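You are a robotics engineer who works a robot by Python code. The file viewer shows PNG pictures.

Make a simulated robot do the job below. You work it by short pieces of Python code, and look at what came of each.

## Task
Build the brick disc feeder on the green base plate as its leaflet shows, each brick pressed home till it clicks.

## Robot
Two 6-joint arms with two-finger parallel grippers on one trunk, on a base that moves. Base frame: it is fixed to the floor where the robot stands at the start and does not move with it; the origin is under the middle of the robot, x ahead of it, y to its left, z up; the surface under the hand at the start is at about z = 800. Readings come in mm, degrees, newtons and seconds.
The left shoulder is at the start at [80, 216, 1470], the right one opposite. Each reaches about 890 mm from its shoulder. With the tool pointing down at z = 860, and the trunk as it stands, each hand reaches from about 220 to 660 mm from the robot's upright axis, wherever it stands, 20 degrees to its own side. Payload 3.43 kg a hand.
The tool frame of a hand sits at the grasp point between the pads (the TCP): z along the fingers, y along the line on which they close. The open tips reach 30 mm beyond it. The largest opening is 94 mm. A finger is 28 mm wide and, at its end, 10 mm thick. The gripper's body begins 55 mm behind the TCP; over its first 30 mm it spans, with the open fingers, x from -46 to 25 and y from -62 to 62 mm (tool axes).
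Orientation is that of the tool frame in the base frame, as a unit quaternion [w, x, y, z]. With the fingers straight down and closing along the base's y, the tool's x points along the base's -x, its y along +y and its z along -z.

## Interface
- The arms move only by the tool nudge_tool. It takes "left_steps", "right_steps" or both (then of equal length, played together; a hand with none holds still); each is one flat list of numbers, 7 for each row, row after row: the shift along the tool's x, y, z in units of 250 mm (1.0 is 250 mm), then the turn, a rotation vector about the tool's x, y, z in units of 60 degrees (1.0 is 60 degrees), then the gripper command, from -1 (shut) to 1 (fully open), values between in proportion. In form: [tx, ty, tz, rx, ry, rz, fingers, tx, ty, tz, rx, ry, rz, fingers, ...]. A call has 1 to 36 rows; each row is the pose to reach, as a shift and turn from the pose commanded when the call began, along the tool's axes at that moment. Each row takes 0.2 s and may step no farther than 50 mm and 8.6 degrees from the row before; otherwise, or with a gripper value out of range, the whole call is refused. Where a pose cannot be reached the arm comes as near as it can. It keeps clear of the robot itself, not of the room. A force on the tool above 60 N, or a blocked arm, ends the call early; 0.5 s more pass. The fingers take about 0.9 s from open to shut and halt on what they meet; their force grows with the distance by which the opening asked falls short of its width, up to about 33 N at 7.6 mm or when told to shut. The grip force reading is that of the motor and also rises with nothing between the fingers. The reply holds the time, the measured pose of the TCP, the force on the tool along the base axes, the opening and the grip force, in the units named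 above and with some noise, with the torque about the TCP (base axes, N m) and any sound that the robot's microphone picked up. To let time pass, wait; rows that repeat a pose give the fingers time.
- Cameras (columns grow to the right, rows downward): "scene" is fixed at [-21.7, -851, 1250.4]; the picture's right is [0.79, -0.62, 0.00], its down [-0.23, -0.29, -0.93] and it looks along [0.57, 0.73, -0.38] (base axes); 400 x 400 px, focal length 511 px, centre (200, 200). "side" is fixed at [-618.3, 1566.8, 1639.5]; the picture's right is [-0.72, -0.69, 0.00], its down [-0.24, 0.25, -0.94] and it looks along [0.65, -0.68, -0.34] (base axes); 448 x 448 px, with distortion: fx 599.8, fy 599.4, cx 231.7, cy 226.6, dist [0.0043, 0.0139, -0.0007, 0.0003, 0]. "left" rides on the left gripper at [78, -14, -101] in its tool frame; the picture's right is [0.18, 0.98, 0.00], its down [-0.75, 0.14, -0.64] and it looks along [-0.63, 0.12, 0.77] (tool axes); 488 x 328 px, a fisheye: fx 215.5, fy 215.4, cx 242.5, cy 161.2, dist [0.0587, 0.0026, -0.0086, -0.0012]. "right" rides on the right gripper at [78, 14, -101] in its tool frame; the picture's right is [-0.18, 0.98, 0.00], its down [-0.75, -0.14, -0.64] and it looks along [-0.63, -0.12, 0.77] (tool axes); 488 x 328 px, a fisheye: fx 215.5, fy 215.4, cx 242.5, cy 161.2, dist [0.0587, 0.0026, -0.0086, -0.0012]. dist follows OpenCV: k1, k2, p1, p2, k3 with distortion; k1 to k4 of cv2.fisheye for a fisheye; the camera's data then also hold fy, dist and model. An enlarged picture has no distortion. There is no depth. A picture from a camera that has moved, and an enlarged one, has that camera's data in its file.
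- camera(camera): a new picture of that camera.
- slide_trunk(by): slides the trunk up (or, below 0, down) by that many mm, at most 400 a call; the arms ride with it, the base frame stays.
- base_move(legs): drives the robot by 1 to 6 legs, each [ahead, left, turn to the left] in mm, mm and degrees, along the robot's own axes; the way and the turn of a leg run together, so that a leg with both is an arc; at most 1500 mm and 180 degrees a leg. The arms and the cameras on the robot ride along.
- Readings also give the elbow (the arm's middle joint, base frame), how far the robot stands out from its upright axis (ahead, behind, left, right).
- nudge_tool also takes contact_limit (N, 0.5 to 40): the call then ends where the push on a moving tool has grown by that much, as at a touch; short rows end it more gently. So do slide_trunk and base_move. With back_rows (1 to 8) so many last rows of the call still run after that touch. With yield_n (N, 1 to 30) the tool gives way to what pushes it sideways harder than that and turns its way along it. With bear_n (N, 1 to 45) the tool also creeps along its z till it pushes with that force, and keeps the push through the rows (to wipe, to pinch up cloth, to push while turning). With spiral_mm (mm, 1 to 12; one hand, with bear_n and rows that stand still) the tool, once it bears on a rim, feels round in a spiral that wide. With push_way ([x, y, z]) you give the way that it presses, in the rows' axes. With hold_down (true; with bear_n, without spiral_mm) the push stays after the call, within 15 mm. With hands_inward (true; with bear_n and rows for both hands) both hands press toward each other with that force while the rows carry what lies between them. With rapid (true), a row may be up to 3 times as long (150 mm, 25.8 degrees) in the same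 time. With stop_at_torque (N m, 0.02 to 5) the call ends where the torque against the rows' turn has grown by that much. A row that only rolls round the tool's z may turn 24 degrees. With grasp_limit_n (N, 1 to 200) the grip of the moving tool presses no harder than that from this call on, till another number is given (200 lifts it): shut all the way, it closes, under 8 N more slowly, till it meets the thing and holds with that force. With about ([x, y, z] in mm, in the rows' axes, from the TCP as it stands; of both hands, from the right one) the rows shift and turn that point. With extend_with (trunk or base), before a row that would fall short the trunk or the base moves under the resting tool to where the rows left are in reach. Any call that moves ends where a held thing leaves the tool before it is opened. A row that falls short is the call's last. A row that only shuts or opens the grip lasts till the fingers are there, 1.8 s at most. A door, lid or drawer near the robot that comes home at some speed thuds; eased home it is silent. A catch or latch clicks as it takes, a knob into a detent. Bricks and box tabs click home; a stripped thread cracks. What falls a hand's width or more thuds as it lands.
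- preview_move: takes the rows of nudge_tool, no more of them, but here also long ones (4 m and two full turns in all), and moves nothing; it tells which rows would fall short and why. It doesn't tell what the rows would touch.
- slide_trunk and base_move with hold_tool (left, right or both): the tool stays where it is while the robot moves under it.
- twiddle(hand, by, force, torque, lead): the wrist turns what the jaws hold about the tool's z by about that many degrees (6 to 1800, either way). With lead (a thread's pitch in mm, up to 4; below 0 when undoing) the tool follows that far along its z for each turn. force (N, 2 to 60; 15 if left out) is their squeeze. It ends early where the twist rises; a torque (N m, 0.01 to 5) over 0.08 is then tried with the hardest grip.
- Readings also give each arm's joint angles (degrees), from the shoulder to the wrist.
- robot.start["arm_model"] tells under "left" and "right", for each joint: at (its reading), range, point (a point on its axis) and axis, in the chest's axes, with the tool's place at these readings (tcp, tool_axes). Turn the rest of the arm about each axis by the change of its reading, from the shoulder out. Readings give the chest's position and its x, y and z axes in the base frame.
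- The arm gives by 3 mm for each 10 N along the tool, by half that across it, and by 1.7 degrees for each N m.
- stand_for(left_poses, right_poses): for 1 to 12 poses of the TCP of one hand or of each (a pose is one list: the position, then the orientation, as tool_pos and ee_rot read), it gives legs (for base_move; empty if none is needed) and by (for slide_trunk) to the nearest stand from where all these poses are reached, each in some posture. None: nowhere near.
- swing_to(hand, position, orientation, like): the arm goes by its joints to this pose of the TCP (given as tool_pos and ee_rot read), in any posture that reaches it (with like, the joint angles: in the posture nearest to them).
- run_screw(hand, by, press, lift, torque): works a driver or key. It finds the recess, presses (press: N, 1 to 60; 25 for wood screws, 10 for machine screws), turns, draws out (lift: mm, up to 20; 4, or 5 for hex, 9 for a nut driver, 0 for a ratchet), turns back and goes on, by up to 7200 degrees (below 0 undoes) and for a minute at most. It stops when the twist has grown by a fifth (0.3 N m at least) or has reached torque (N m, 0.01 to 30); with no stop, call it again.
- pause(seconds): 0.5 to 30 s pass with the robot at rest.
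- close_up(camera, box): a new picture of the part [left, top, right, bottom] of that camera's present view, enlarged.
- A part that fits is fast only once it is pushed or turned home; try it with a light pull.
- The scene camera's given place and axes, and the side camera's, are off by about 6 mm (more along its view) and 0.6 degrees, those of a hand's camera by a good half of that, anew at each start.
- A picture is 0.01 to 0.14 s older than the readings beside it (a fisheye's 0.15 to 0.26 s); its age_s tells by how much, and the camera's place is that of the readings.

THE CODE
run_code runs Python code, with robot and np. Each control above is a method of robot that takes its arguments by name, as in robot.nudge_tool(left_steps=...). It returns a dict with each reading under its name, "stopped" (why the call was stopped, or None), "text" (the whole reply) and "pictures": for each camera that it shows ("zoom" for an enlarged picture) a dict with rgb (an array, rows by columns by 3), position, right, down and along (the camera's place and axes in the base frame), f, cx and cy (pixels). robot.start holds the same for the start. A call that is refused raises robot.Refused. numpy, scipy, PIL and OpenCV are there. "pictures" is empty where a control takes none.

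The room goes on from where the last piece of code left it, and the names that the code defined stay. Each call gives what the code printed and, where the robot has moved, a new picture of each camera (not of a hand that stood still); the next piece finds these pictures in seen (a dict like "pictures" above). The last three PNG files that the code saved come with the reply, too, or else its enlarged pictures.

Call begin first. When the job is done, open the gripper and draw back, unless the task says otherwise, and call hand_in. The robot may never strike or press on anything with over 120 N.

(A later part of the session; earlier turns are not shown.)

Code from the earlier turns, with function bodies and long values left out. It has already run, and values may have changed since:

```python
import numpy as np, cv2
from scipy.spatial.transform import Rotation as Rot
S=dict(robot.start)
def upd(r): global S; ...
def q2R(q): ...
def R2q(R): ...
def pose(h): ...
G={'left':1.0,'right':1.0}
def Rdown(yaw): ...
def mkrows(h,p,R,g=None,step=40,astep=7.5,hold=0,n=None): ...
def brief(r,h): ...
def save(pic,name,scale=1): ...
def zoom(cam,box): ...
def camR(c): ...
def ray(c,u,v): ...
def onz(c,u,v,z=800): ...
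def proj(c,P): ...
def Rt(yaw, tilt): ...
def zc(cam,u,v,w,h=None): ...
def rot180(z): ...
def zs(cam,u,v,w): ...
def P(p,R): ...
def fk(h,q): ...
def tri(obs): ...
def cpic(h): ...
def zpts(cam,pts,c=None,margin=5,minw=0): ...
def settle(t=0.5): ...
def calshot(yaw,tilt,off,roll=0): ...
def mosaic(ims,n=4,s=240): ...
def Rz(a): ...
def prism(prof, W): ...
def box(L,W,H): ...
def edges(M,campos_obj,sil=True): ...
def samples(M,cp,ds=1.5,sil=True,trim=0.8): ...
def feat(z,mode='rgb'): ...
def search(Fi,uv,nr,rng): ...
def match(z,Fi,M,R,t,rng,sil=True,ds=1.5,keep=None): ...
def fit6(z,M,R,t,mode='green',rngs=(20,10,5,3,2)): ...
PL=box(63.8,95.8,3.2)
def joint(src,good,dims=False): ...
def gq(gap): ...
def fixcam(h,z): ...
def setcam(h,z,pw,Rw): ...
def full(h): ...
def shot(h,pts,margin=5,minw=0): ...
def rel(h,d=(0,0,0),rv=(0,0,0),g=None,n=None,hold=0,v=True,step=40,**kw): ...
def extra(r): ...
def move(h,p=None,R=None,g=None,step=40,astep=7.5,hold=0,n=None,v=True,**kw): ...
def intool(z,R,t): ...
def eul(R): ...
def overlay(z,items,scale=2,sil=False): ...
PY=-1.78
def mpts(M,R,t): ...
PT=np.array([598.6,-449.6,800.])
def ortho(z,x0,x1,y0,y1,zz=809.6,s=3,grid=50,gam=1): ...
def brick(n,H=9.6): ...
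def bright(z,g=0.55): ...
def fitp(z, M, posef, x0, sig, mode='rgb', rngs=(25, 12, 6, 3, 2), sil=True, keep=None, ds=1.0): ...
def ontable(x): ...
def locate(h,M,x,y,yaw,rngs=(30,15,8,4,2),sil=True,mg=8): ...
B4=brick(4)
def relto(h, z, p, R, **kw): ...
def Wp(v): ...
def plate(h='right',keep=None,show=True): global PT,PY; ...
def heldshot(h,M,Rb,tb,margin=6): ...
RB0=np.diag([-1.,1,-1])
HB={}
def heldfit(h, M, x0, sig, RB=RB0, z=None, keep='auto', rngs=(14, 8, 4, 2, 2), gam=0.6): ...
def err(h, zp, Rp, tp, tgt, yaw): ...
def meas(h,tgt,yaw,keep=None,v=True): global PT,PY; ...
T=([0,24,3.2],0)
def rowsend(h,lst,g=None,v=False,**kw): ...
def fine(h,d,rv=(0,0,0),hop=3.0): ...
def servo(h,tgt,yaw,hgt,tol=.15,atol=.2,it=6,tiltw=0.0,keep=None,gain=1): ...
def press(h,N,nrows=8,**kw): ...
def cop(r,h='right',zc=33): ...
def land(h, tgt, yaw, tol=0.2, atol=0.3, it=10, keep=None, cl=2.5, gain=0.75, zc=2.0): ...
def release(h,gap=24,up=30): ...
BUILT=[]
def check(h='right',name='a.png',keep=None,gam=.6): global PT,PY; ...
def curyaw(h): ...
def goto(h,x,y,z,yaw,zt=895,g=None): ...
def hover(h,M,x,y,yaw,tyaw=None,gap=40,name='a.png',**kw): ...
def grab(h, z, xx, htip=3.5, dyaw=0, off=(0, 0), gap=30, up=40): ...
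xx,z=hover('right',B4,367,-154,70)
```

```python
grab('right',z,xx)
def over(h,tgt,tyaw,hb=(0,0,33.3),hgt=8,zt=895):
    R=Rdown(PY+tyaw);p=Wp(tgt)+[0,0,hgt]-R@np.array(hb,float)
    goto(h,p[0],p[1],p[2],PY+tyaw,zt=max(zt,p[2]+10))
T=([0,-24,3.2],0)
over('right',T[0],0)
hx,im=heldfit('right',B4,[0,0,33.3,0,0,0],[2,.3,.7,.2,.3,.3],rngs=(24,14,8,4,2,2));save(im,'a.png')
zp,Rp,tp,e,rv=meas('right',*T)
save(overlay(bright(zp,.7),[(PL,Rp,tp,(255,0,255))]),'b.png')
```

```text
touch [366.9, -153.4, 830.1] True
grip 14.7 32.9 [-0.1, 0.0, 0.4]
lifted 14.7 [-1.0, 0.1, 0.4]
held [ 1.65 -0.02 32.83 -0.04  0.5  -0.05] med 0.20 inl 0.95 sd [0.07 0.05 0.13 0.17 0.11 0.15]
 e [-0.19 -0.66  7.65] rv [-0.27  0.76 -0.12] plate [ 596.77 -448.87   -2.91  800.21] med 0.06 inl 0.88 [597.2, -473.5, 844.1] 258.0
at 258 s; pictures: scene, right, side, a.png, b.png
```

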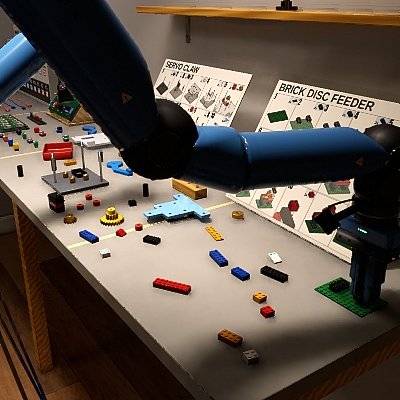

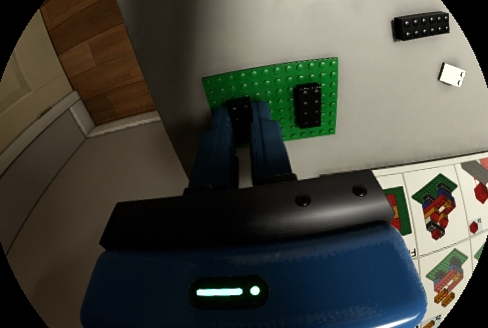

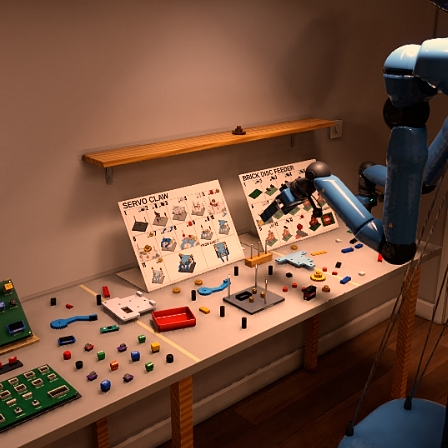

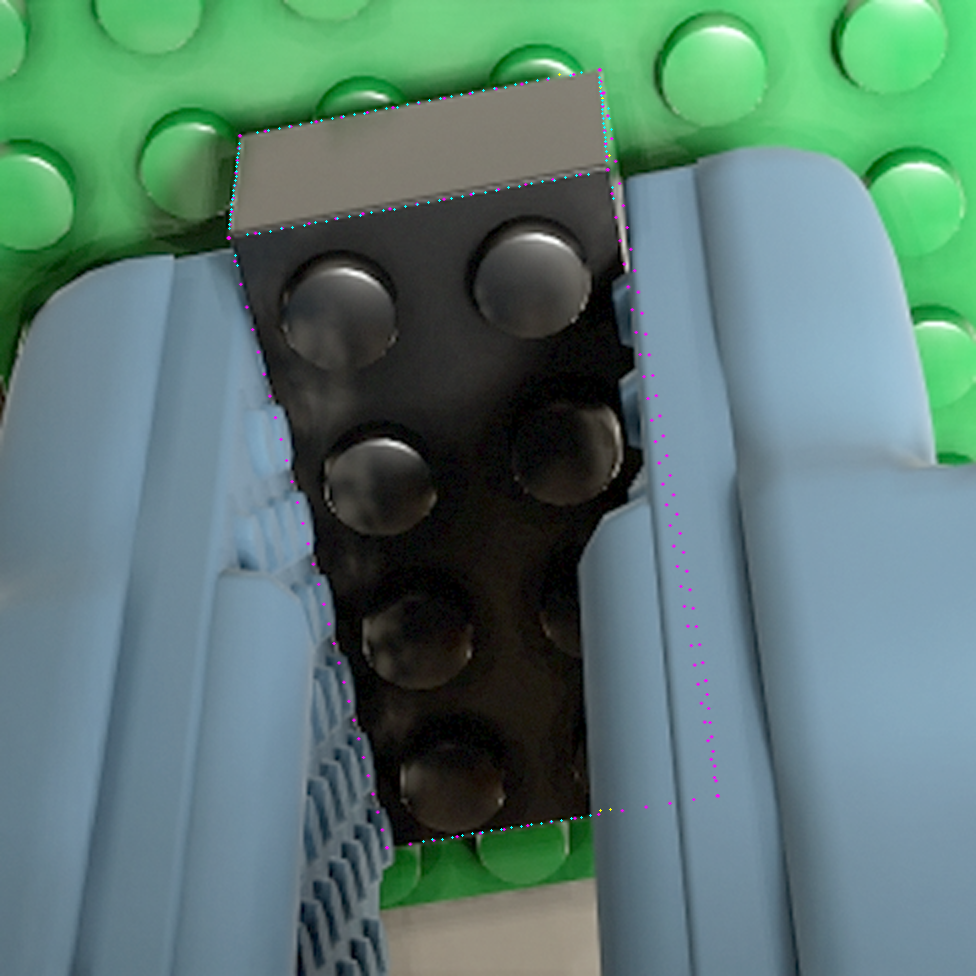

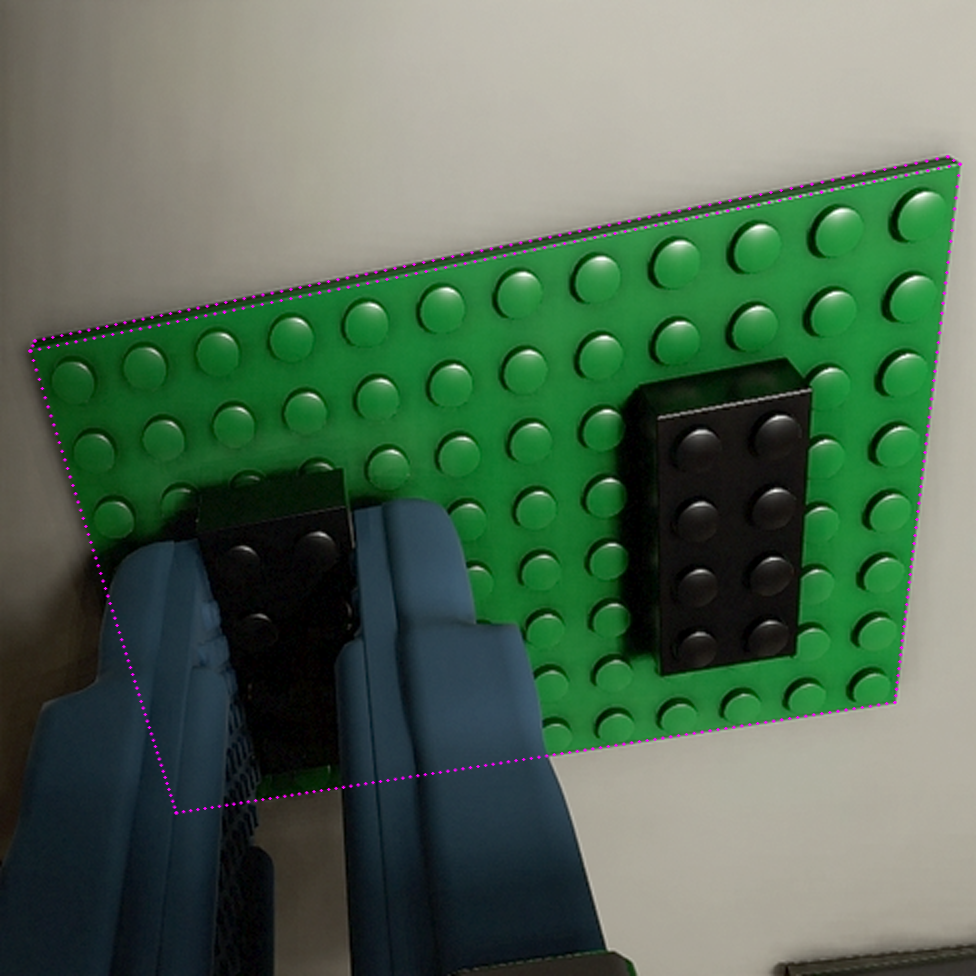

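```python
BIAS=np.array([-0.25,-0.05,0.15])
def biased(h): HB[h]['t']=HB[h]['x'][:3]+BIAS
def hop(h,zp,Rp,e,rv,aim=(0,0),k=1,zc=1.8,cl=2.5,tilt=(0,0),clear=2.5):
    Rtool=Rp.T@zp['tR'];tl=np.degrees(np.cross([0,0,-1],Rtool[:,2]))
    cr=-np.array([tl[0]-tilt[0],tl[1]-tilt[1],rv[2]*k])
    if abs(cr[:2]).max()<.3: cr[:2]=0
    crt=Rtool.T@cr;b=HB[h]['t']
    d=Rtool.T@np.array([(aim[0]-e[0])*k,(aim[1]-e[1])*k,zc+clear-e[2]])-(Rot.from_rotvec(np.radians(crt)).apply(b)-b)
    rowsend(h,[([0,0,min(d[2],0)-1.5],[0,0,0]),(d+[0,0,-1.5],crt),(d,crt),(d,crt)]);settle(.5)
    r=upd(robot.nudge_tool(**{h+'_steps':[x for k_ in (1.5,3,4.5,6,7.5,9) for x in (0,0,k_/250,0,0,0,G[h])]},contact_limit=cl))
    if not r['stopped']: print('   no touch',extra(r))
    elif 'heard' in r['text']: print('   ',extra(r))
    settle(.6);return r
def seat(h,tgt,yaw,Ns=(30,),aim=(0,0),tol=.2,atol=.35,it=12,keep=None,dopress=True,tilt=(0,0),first=True):
    hs=[];zp,Rp,tp,e,rv=meas(h,tgt,yaw,keep)
    for i in range(it):
        if abs(e[:2]).max()>6: print('far off');return False
        k=1 if (i==0 or abs(e[:2]-aim).max()>1) else .7
        hop(h,zp,Rp,e,rv,aim,k,tilt=tilt)
        zp,Rp,tp,e,rv=meas(h,tgt,yaw,keep);hs.append(e[2])
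        if e[2]>3.2: print('touch too high');return False
        near=abs(e[:2]-aim).max()
        if (near<tol and abs(rv[2])<atol) or (near<.6 and (e[2]<max(hs)-.25 or e[2]<1.42)):
            if not dopress: return True
            for N in Ns:
                r=press(h,N,8);settle();print('   cop',cop(r));zp,Rp,tp,e,rv=meas(h,tgt,yaw,keep)
                if 'click' in r['text']: return True
            return False
    return False
def dummy(): save(np.zeros((8,8,3)),'a.png')
biased('right')
ok=seat('right',*T);print(ok);dummy()
```

```text
e [ 0.05 -0.71  7.5 ] rv [-0.27  0.76 -0.12] plate [ 596.78 -448.87   -2.92  800.21] med 0.07 inl 0.89 [597.2, -473.5, 844.1] 258.0
 e [-0.76  0.18  1.61] rv [0.14 0.53 0.36] plate [ 596.35 -449.74   -2.94  799.49] med 0.06 inl 0.87 [594.5, -473.3, 837.1] 261.4
 e [ 0.08 -0.2   1.28] rv [ 0.16  0.51 -0.14] plate [ 596.52 -448.84   -2.88  799.93] med 0.06 inl 0.91 [596.6, -473.5, 837.5] 264.8
right t 266.5 pos [597.9, -473.1, 835.7] F [-6.8, 1.8, 30.2] T [0.01, 0.21, 0.02] gap 14.7 gf 32.7 stop None
   >> heard: click
   cop [ 0.5 -1.6]
 e [ 0.14 -0.2  -0.22] rv [-0.09  0.34 -0.16] plate [ 598.12 -448.82   -2.91  799.91] med 0.06 inl 0.86 [597.9, -473.1, 835.7] 267.0
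True
at 267 s; pictures: scene, right, left, side, a.png
```

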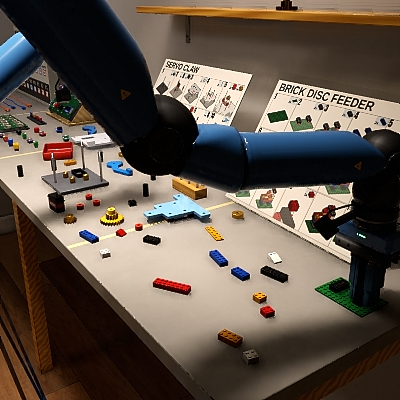

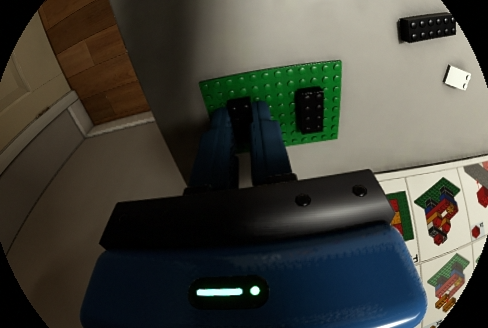

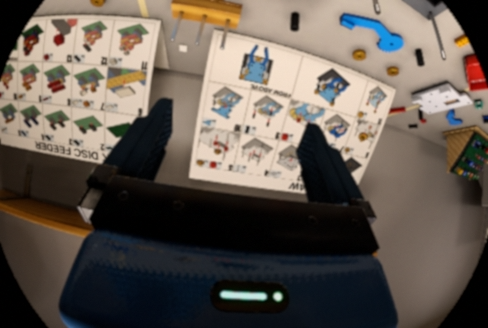

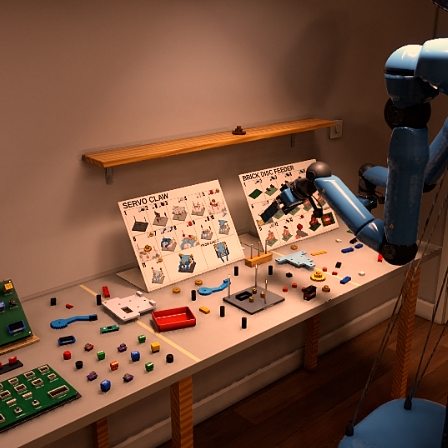

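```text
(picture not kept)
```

```python
BIAS=np.array([-0.15,0.05,0.05])
release('right');BUILT.append((B4,*T))
rel('right',(-15,0,-10),g=gq(50),v=False);check(name='b.png')
xx,z=hover('right',B4,454,-86,115)
```

```text
released [0.2, 0.9, 1.4] [0.8, -0.3, -0.1] 23.8
plate [ 597.97 -448.33   -2.89  798.88    0.11    0.12] med 0.11 inl 0.98 sd [0.03 0.03 0.04 0.07 0.11 0.09]
located [452.93 -85.43 114.66 799.77] med 0.47 inl 0.68
at 278 s; pictures: scene, right, left, side, b.png, a.png
```

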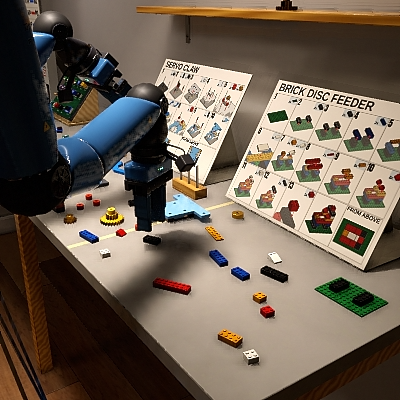

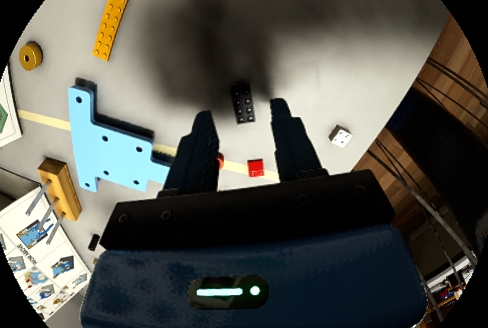

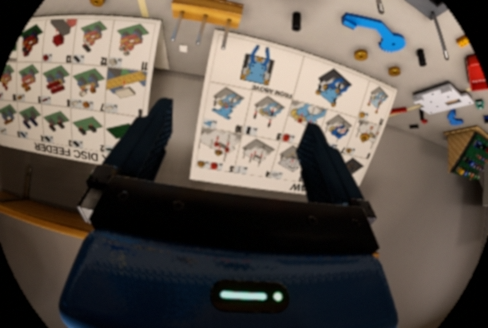

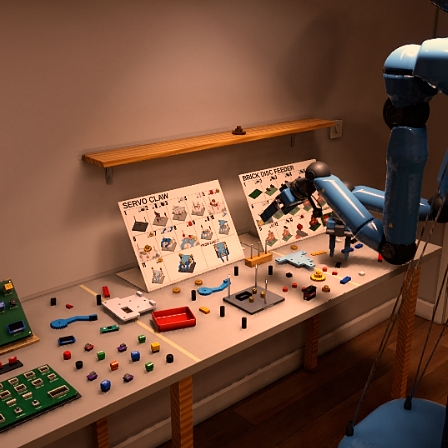

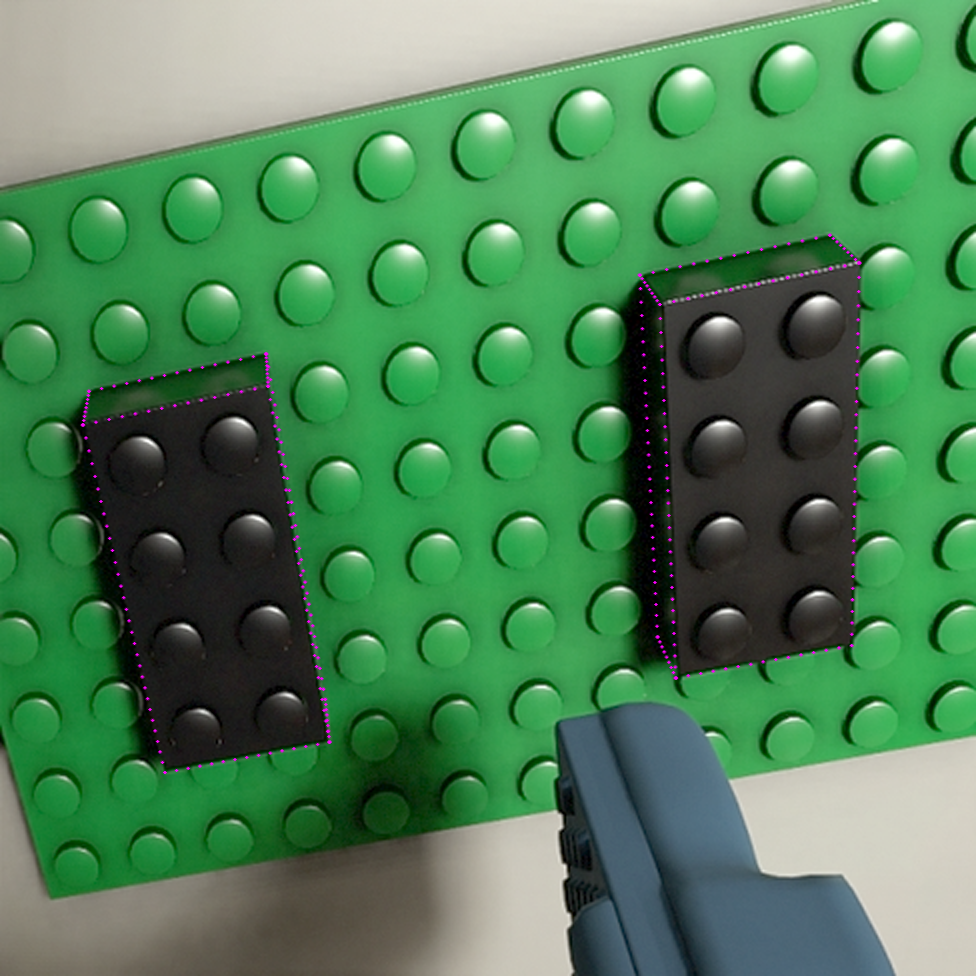

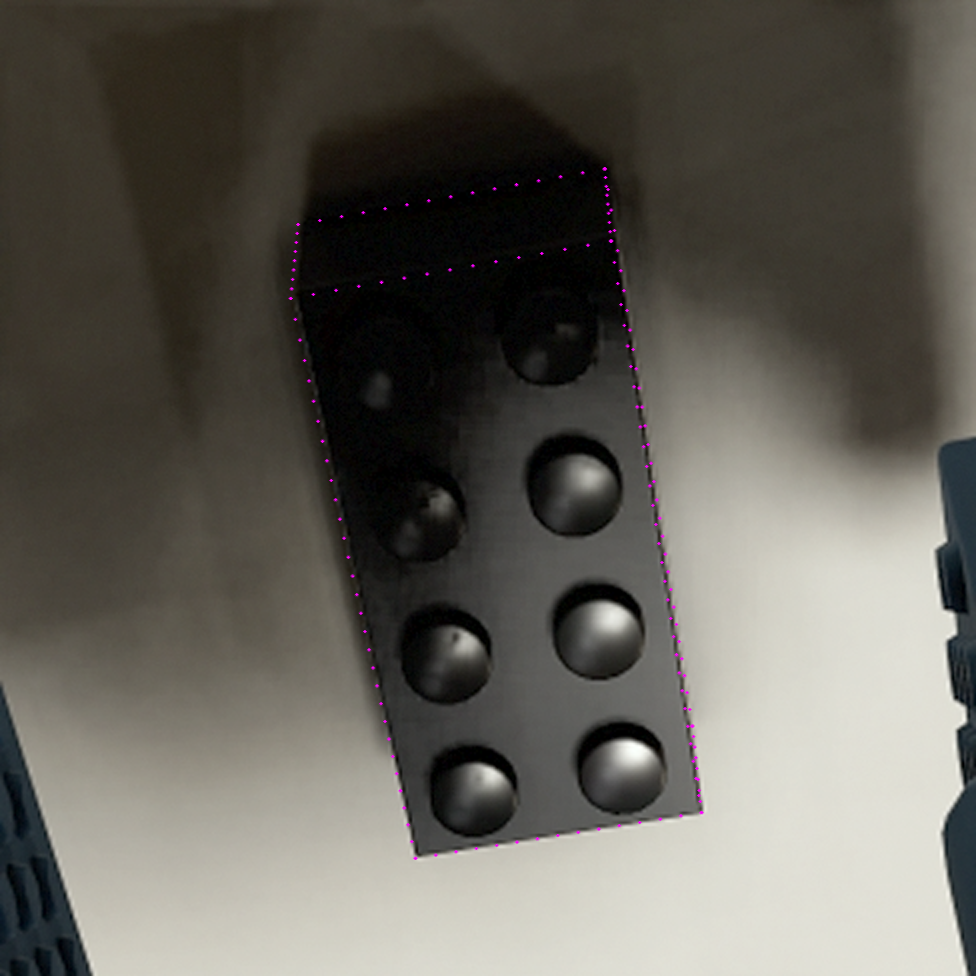

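```python
grab('right',z,xx)
T=([0,24,12.8],0)
over('right',[-10,0,12.8],0,hgt=14)
hx,im=heldfit('right',B4,[0.8,0,33.0,0,0,0],[2,.3,.7,.2,.3,.3],rngs=(24,14,8,4,2,2));save(im,'a.png');biased('right')
```

```text
touch [452.3, -84.6, 830.9] True
grip 14.5 33.1 [-0.4, -0.9, 0.4]
lifted 14.5 [-0.5, 0.0, -0.3]
held [ 1.35 -0.03 32.74  0.    0.17 -0.  ] med 0.14 inl 0.95 sd [0.07 0.06 0.12 0.17 0.12 0.16]
at 291 s; pictures: scene, right, side, a.png
```

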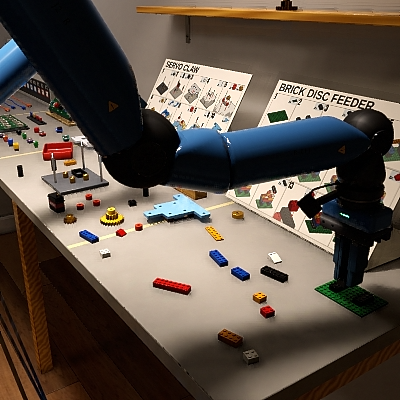

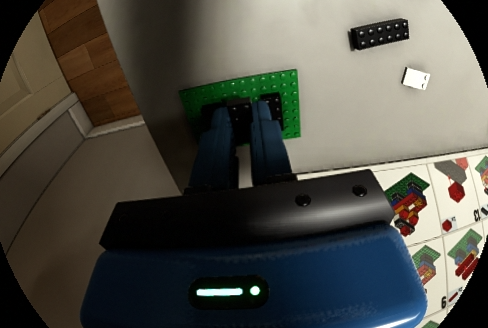

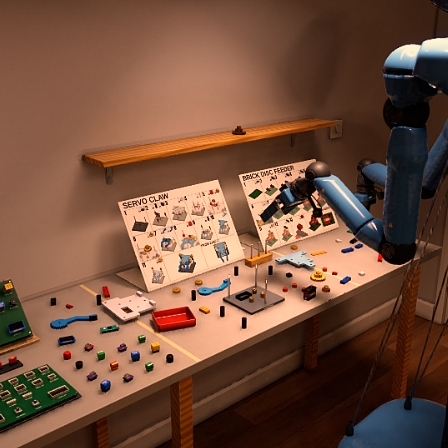

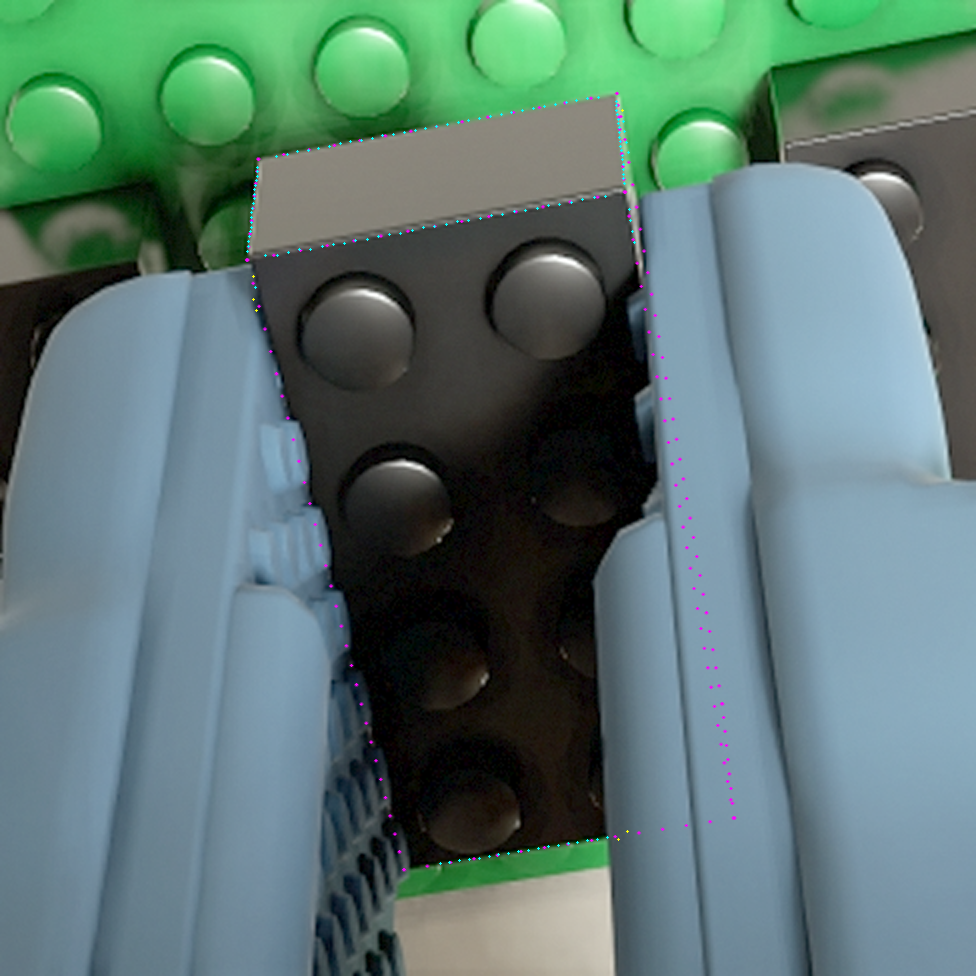

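```python
def near(h,tgt,tyaw,hgt=8):
    R=Rdown(PY+tyaw);p=Wp(tgt)+[0,0,hgt]-R@HB[h]['t'];p0=pose(h)[0]
    move(h,[p[0],p[1],max(p0[2],p[2])],R,v=False);move(h,p,R,v=False,hold=1);settle(.7)
near('right',T[0],0)
ok=seat('right',*T);print(ok)
if ok:
    release('right');BUILT.append((B4,*T));rel('right',(-15,0,-10),g=gq(50),v=False);check(name='a.png')
```

```text
e [ 0.19 -0.08  8.49] rv [ 0.14  0.42 -0.02] plate [ 597.93 -448.89   -2.93  799.44] med 0.17 inl 0.75 [600.9, -424.9, 853.2] 292.8
 e [-0.12  0.48  1.67] rv [ 0.09  0.52 -0.02] plate [ 597.86 -449.08   -2.96  800.39] med 0.12 inl 0.78 [600.7, -424.7, 847.2] 296.1
 e [-0.08  0.05  1.32] rv [ 0.19  0.06 -0.07] plate [ 598.54 -449.15   -2.8   800.38] med 0.12 inl 0.80 [601.0, -425.6, 847.0] 299.5
right t 301.2 pos [601.6, -424.0, 846.0] F [-4.8, -0.5, 29.0] T [0.02, 0.25, -0.02] gap 14.5 gf 32.8 stop None
   cop [-3.2  1.3]
 e [-0.01  0.06  0.09] rv [-0.02 -0.18 -0.06] plate [ 599.06 -448.3    -2.88  800.05] med 0.12 inl 0.79 [601.6, -424.0, 846.0] 301.8
False
at 302 s; pictures: scene, right, left, side, 572_zoom.png, 578_zoom.png, 582_zoom.png
```

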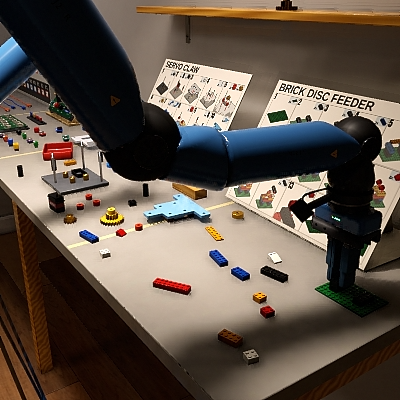

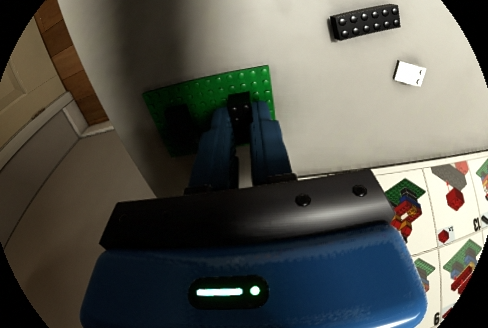

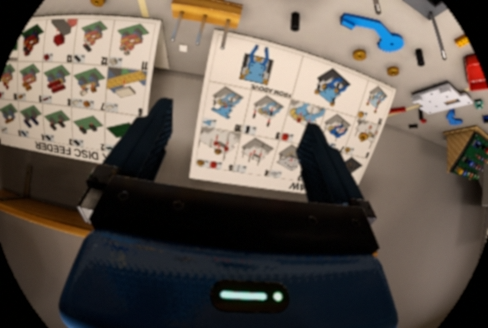

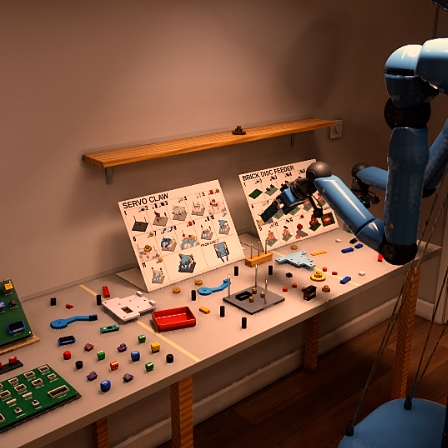

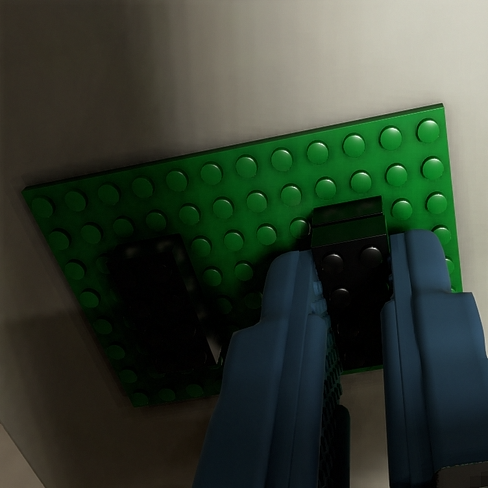

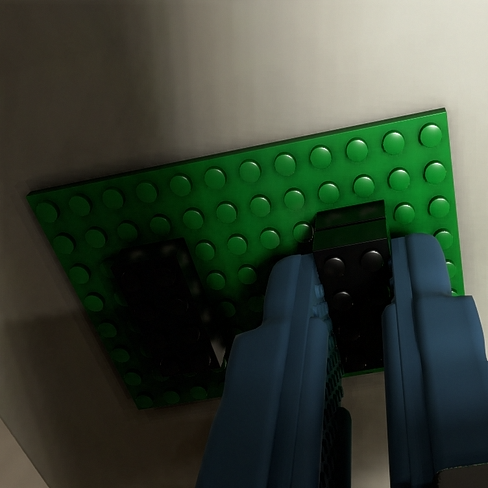

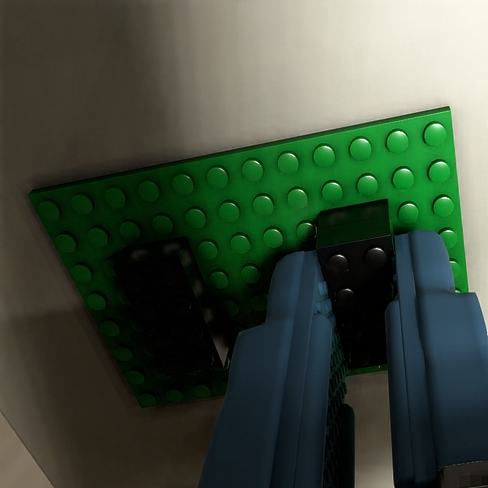

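```python
print(extra(S))
HEARD=[]
def upd(r):
    global S
    for k,v in r.items():
        if k!='pictures': S[k]=v
    for l in r['text'].split('\n'):
        if 'heard' in l: HEARD.append((r.get('time_s'),l));print('   ** ',r.get('time_s'),l)
    return r
r=press('right',38,8);settle();meas('right',*T);dummy()
```

```text
**  303.7 heard: click
right t 303.7 pos [599.8, -423.8, 845.4] F [-6.3, 1.0, 37.5] T [0.0, 0.14, -0.02] gap 14.5 gf 33.0 stop None
   >> heard: click
 e [ 0.23  0.05 -0.72] rv [-0.12 -0.54 -0.05] plate [ 597.78 -448.62   -2.87  800.01] med 0.14 inl 0.78 [599.8, -423.8, 845.4] 304.2
at 304 s; pictures: scene, side, a.png
```

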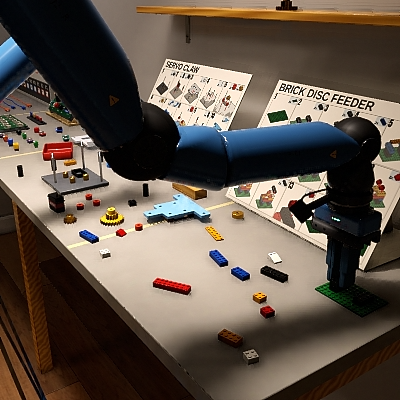

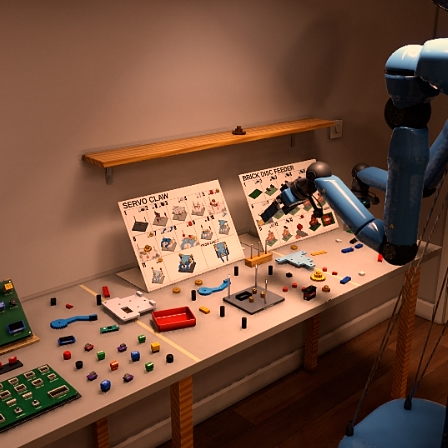

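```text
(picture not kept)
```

```python
release('right');BUILT.append((B4,*T));rel('right',(-15,0,-10),g=gq(50),v=False);check(name='a.png')
def sceneshot(name='b.png',w=66,gam=.6,zc=25):
    c=robot.start['pictures']['scene'];u,v=proj(c,PT+[8,0,zc]);z=zs('scene',u,v,w);save(bright(z,gam),name,2.4);return z
goto('right',520,-330,895,0);sceneshot()
```

```text
released [0.8, -0.4, 0.6] [-0.9, 0.8, 0.7] 24.1
plate [ 596.9  -448.6    -2.87  800.04   -0.12    0.08] med 0.10 inl 0.97 sd [0.03 0.02 0.04 0.09 0.11 0.11]
at 312 s; pictures: scene, right, left, side, a.png, b.png
```

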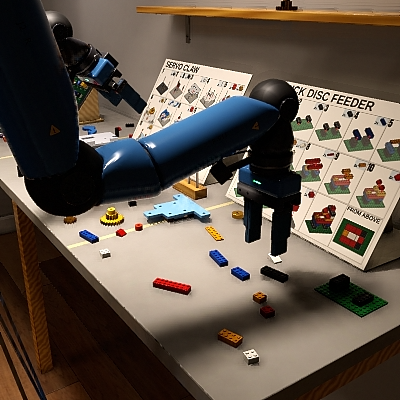

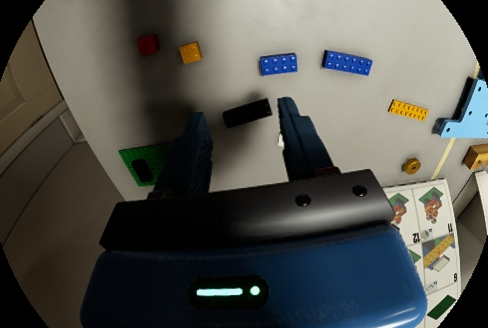

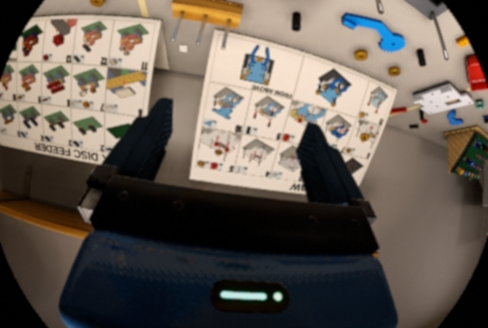

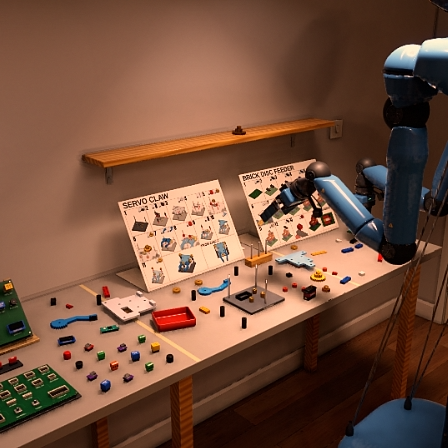

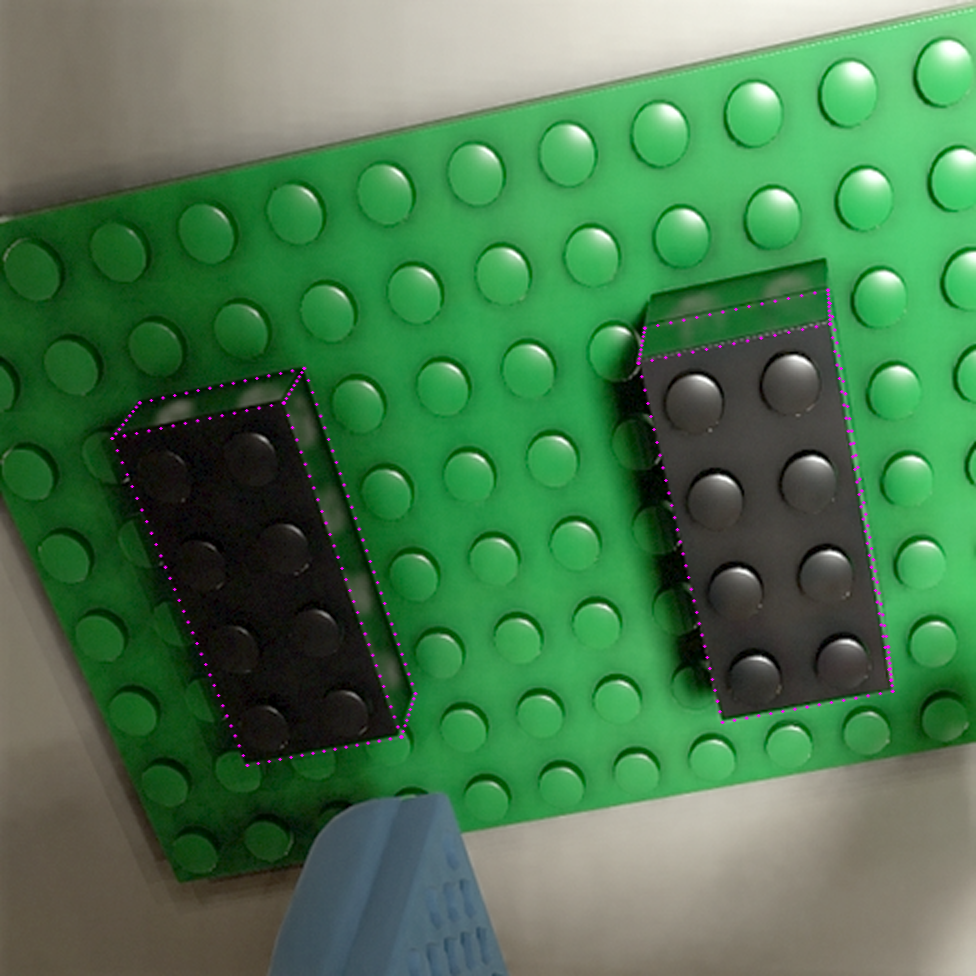

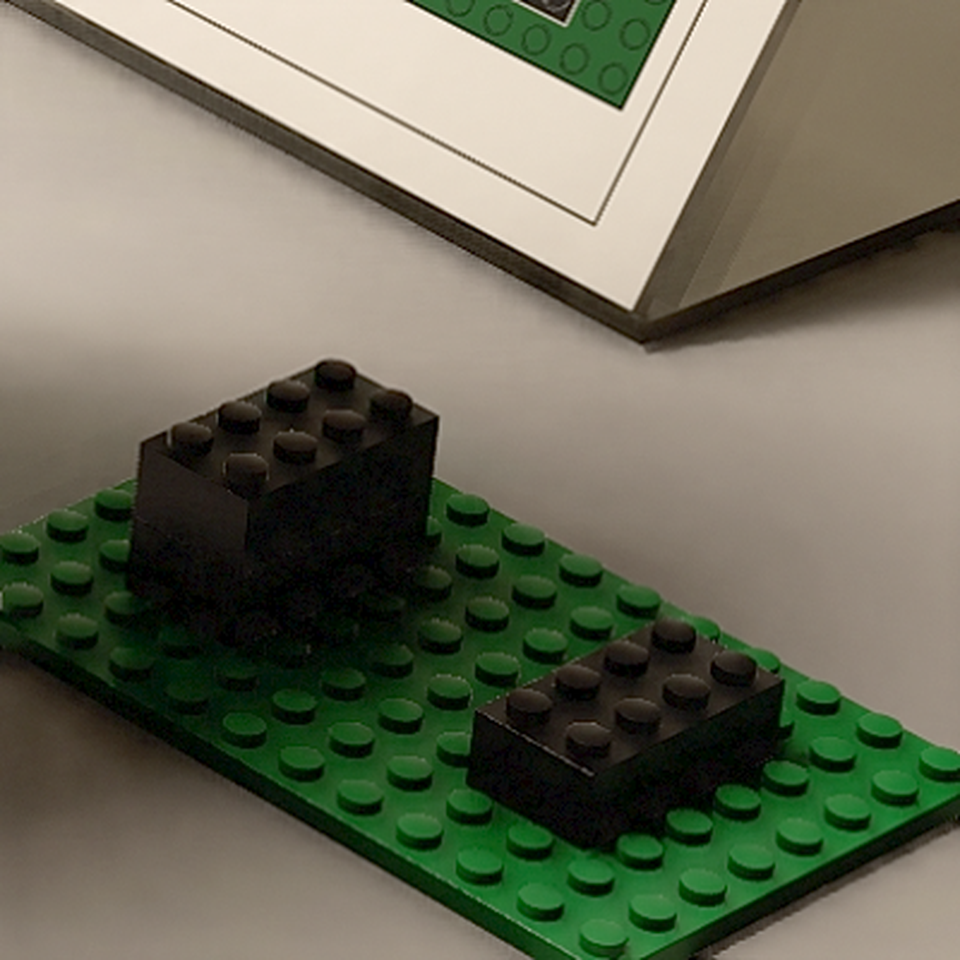

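```python
move('right',[470,-330,960],Rt(0,30),v=False,g=1)
r=upd(robot.slide_trunk(by=70));brief(r,'right');brief(r,'left')
rows=mkrows('left',[300,470,1060],Rt(70,35))
print(robot.preview_move(left_steps=rows)['text'])
move('left',[300,470,1060],Rt(70,35));settle()
save(zoom('left',[60,0,430,200]),'a.png',2)
```

```text
right t 314.8 pos [469.3, -329.6, 1028.3] F [-0.4, -0.1, -0.5] T [0.0, 0.01, 0.01] gap 94.0 gf 0.0 stop None
left t 314.8 pos [540.3, 150.1, 1109.7] F [0.4, 0.4, -0.1] T [0.03, -0.02, 0.03] gap 94.1 gf 0.2 stop None
left hand would fall short: row 6, 7, 8, 9, 10, 11 (row 6: the arm would meet the robot's body; short by 15.0 mm and 3.0 degrees; the last pose is in reach with the trunk moved by -50.0 mm; with extend_with the robot looks for a place from which the rows are in reach)
left t 316.5 pos [419.0, 310.1, 1084.7] F [-0.2, -0.1, -0.1] T [0.02, -0.01, 0.01] gap 94.1 gf 0.0 stop None
   >> left hand out of reach, approached as far as the arm can: row 6 (row 6: the arm would meet the robot's body; short by 17.0 mm and 3.0 degrees)
at 317 s; pictures: scene, right, left, side, a.png
```

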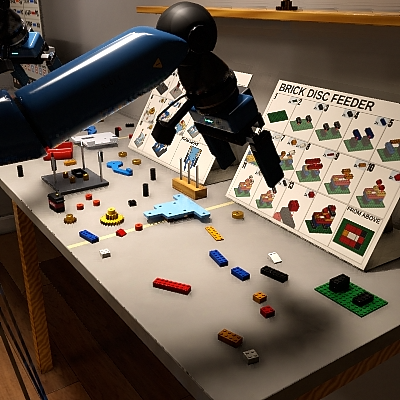

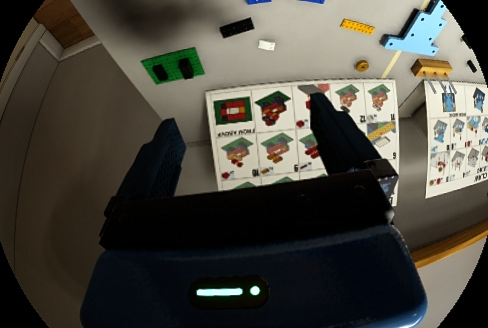

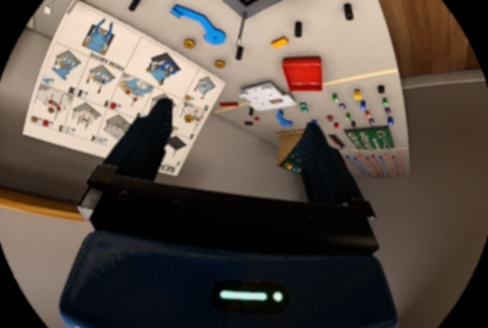

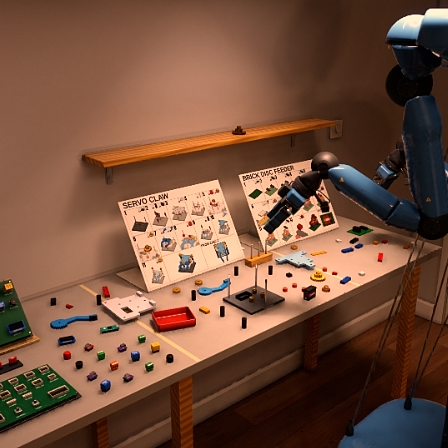

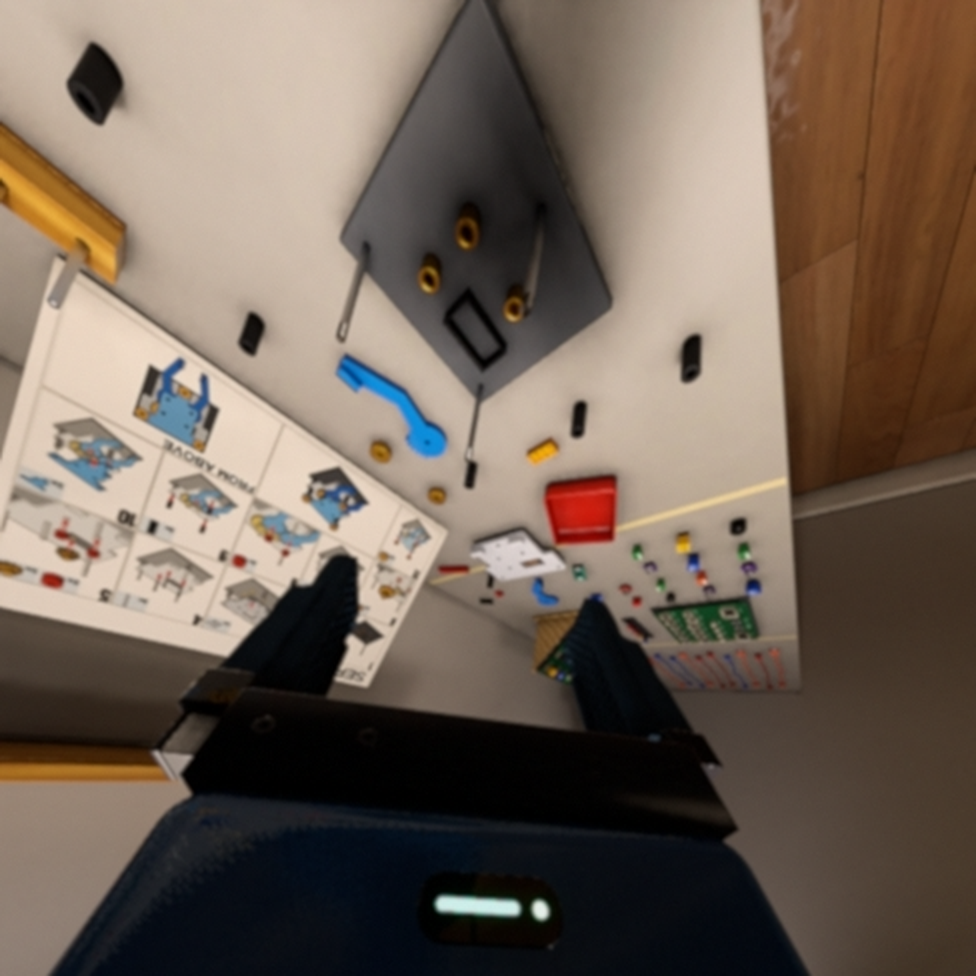

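```python
move('left',[520,170,1100],Rt(0,40),v=False)
move('right',[500,-290,1080],Rt(0,40),v=False)
r=upd(robot.base_move(legs=[[0,430,0]]));print(r['text']);settle(1)
z=zs('side',300,348,200);save(bright(z,.6),'a.png',2)
```

```text
time_s: 322.9
left_tool_pos: [519.6, 600.9, 1101.8]
left_ee_rot: [0.341, 0.002, 0.94, -0.003]
left_force: [-0.3, 0.5, -0.1]
left_wrist_torque: [-0.02, -0.02, -0.01]
left_finger_gap: 94.1
left_grasp_force: 0.1
left_joint angles: [3.3, -9.3, 0.0, 135.0, 2.3, -85.9, -2.7]
left_elbow: [108.4, 585.2, 1104.9]
right_tool_pos: [498.6, 141.2, 1080.2]
right_ee_rot: [0.341, 0.002, 0.94, 0.0]
right_force: [0.8, -0.4, 0.2]
right_wrist_torque: [0.0, 0.02, -0.04]
right_finger_gap: 94.0
right_grasp_force: 0.0
right_joint angles: [3.9, -14.4, 0.0, 135.2, 2.5, -80.9, -3.2]
right_elbow: [77.6, 161.8, 1106.0]
trunk travel left (down, up): [-799.0, 41.0]
robot x, y, heading: [51.4, 372.7, -0.0]
stands out: [499.0, 379.0, 341.0, 340.0]
chest position: [50.1, 373.4, 1466.8]
chest axes: [[1.0, -0.0027, -0.0001], [0.0027, 1.0, -0.0011], [0.0001, 0.0011, 1.0]]
at 324 s; pictures: scene, right, left, side, a.png
```

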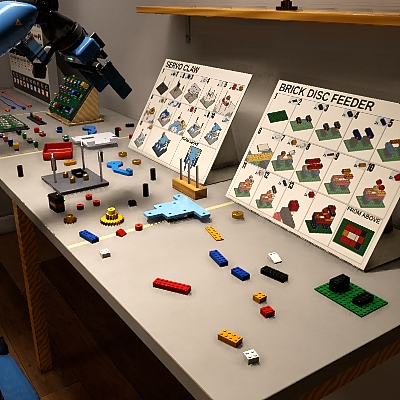

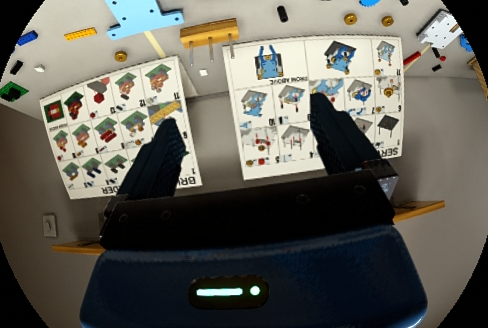

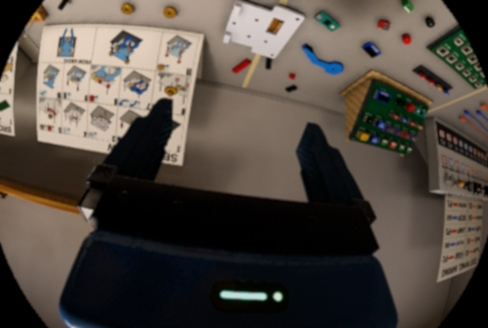

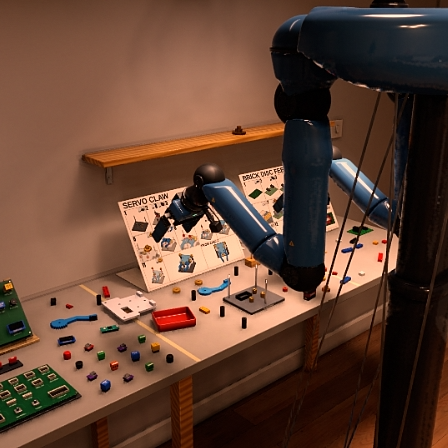

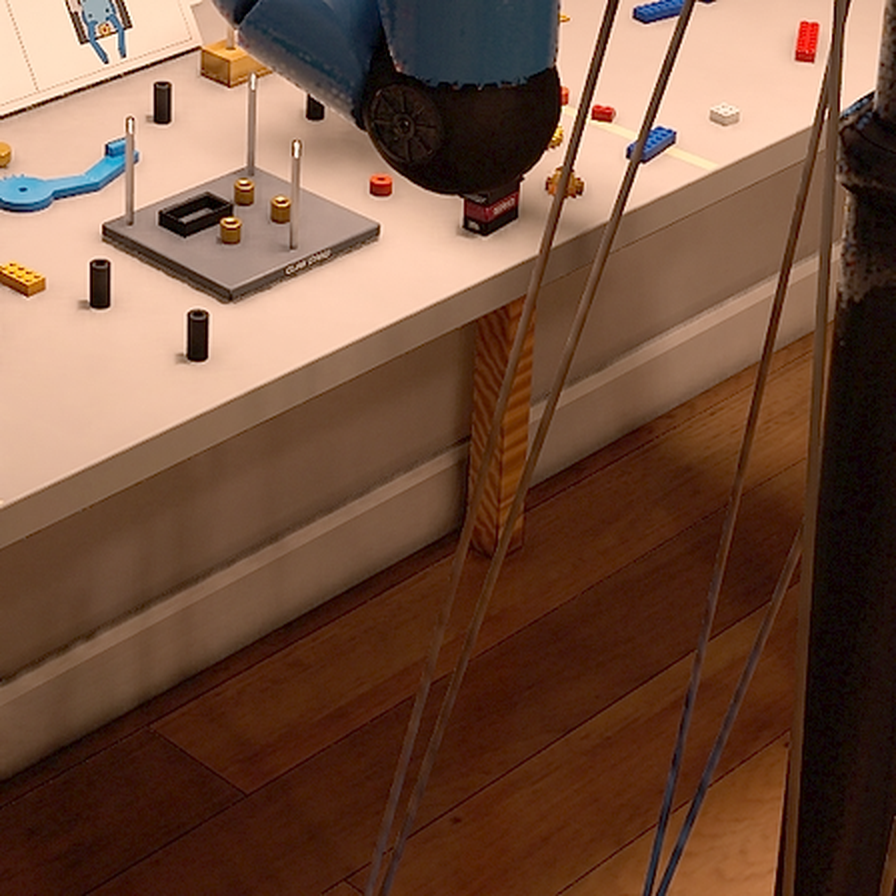

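```python
move('right',[420,140,980],Rdown(0),v=False)
move('right',[330,120,980],Rdown(90),v=False);settle()
cA=full('right');save(bright(cA,.6),'a.png',2)
move('right',[330,120,980],Rdown(150),v=False);settle()
cB=full('right');save(bright(cB,.6),'b.png',2)
```

```text
at 331 s; pictures: scene, right, side, a.png, b.png
```

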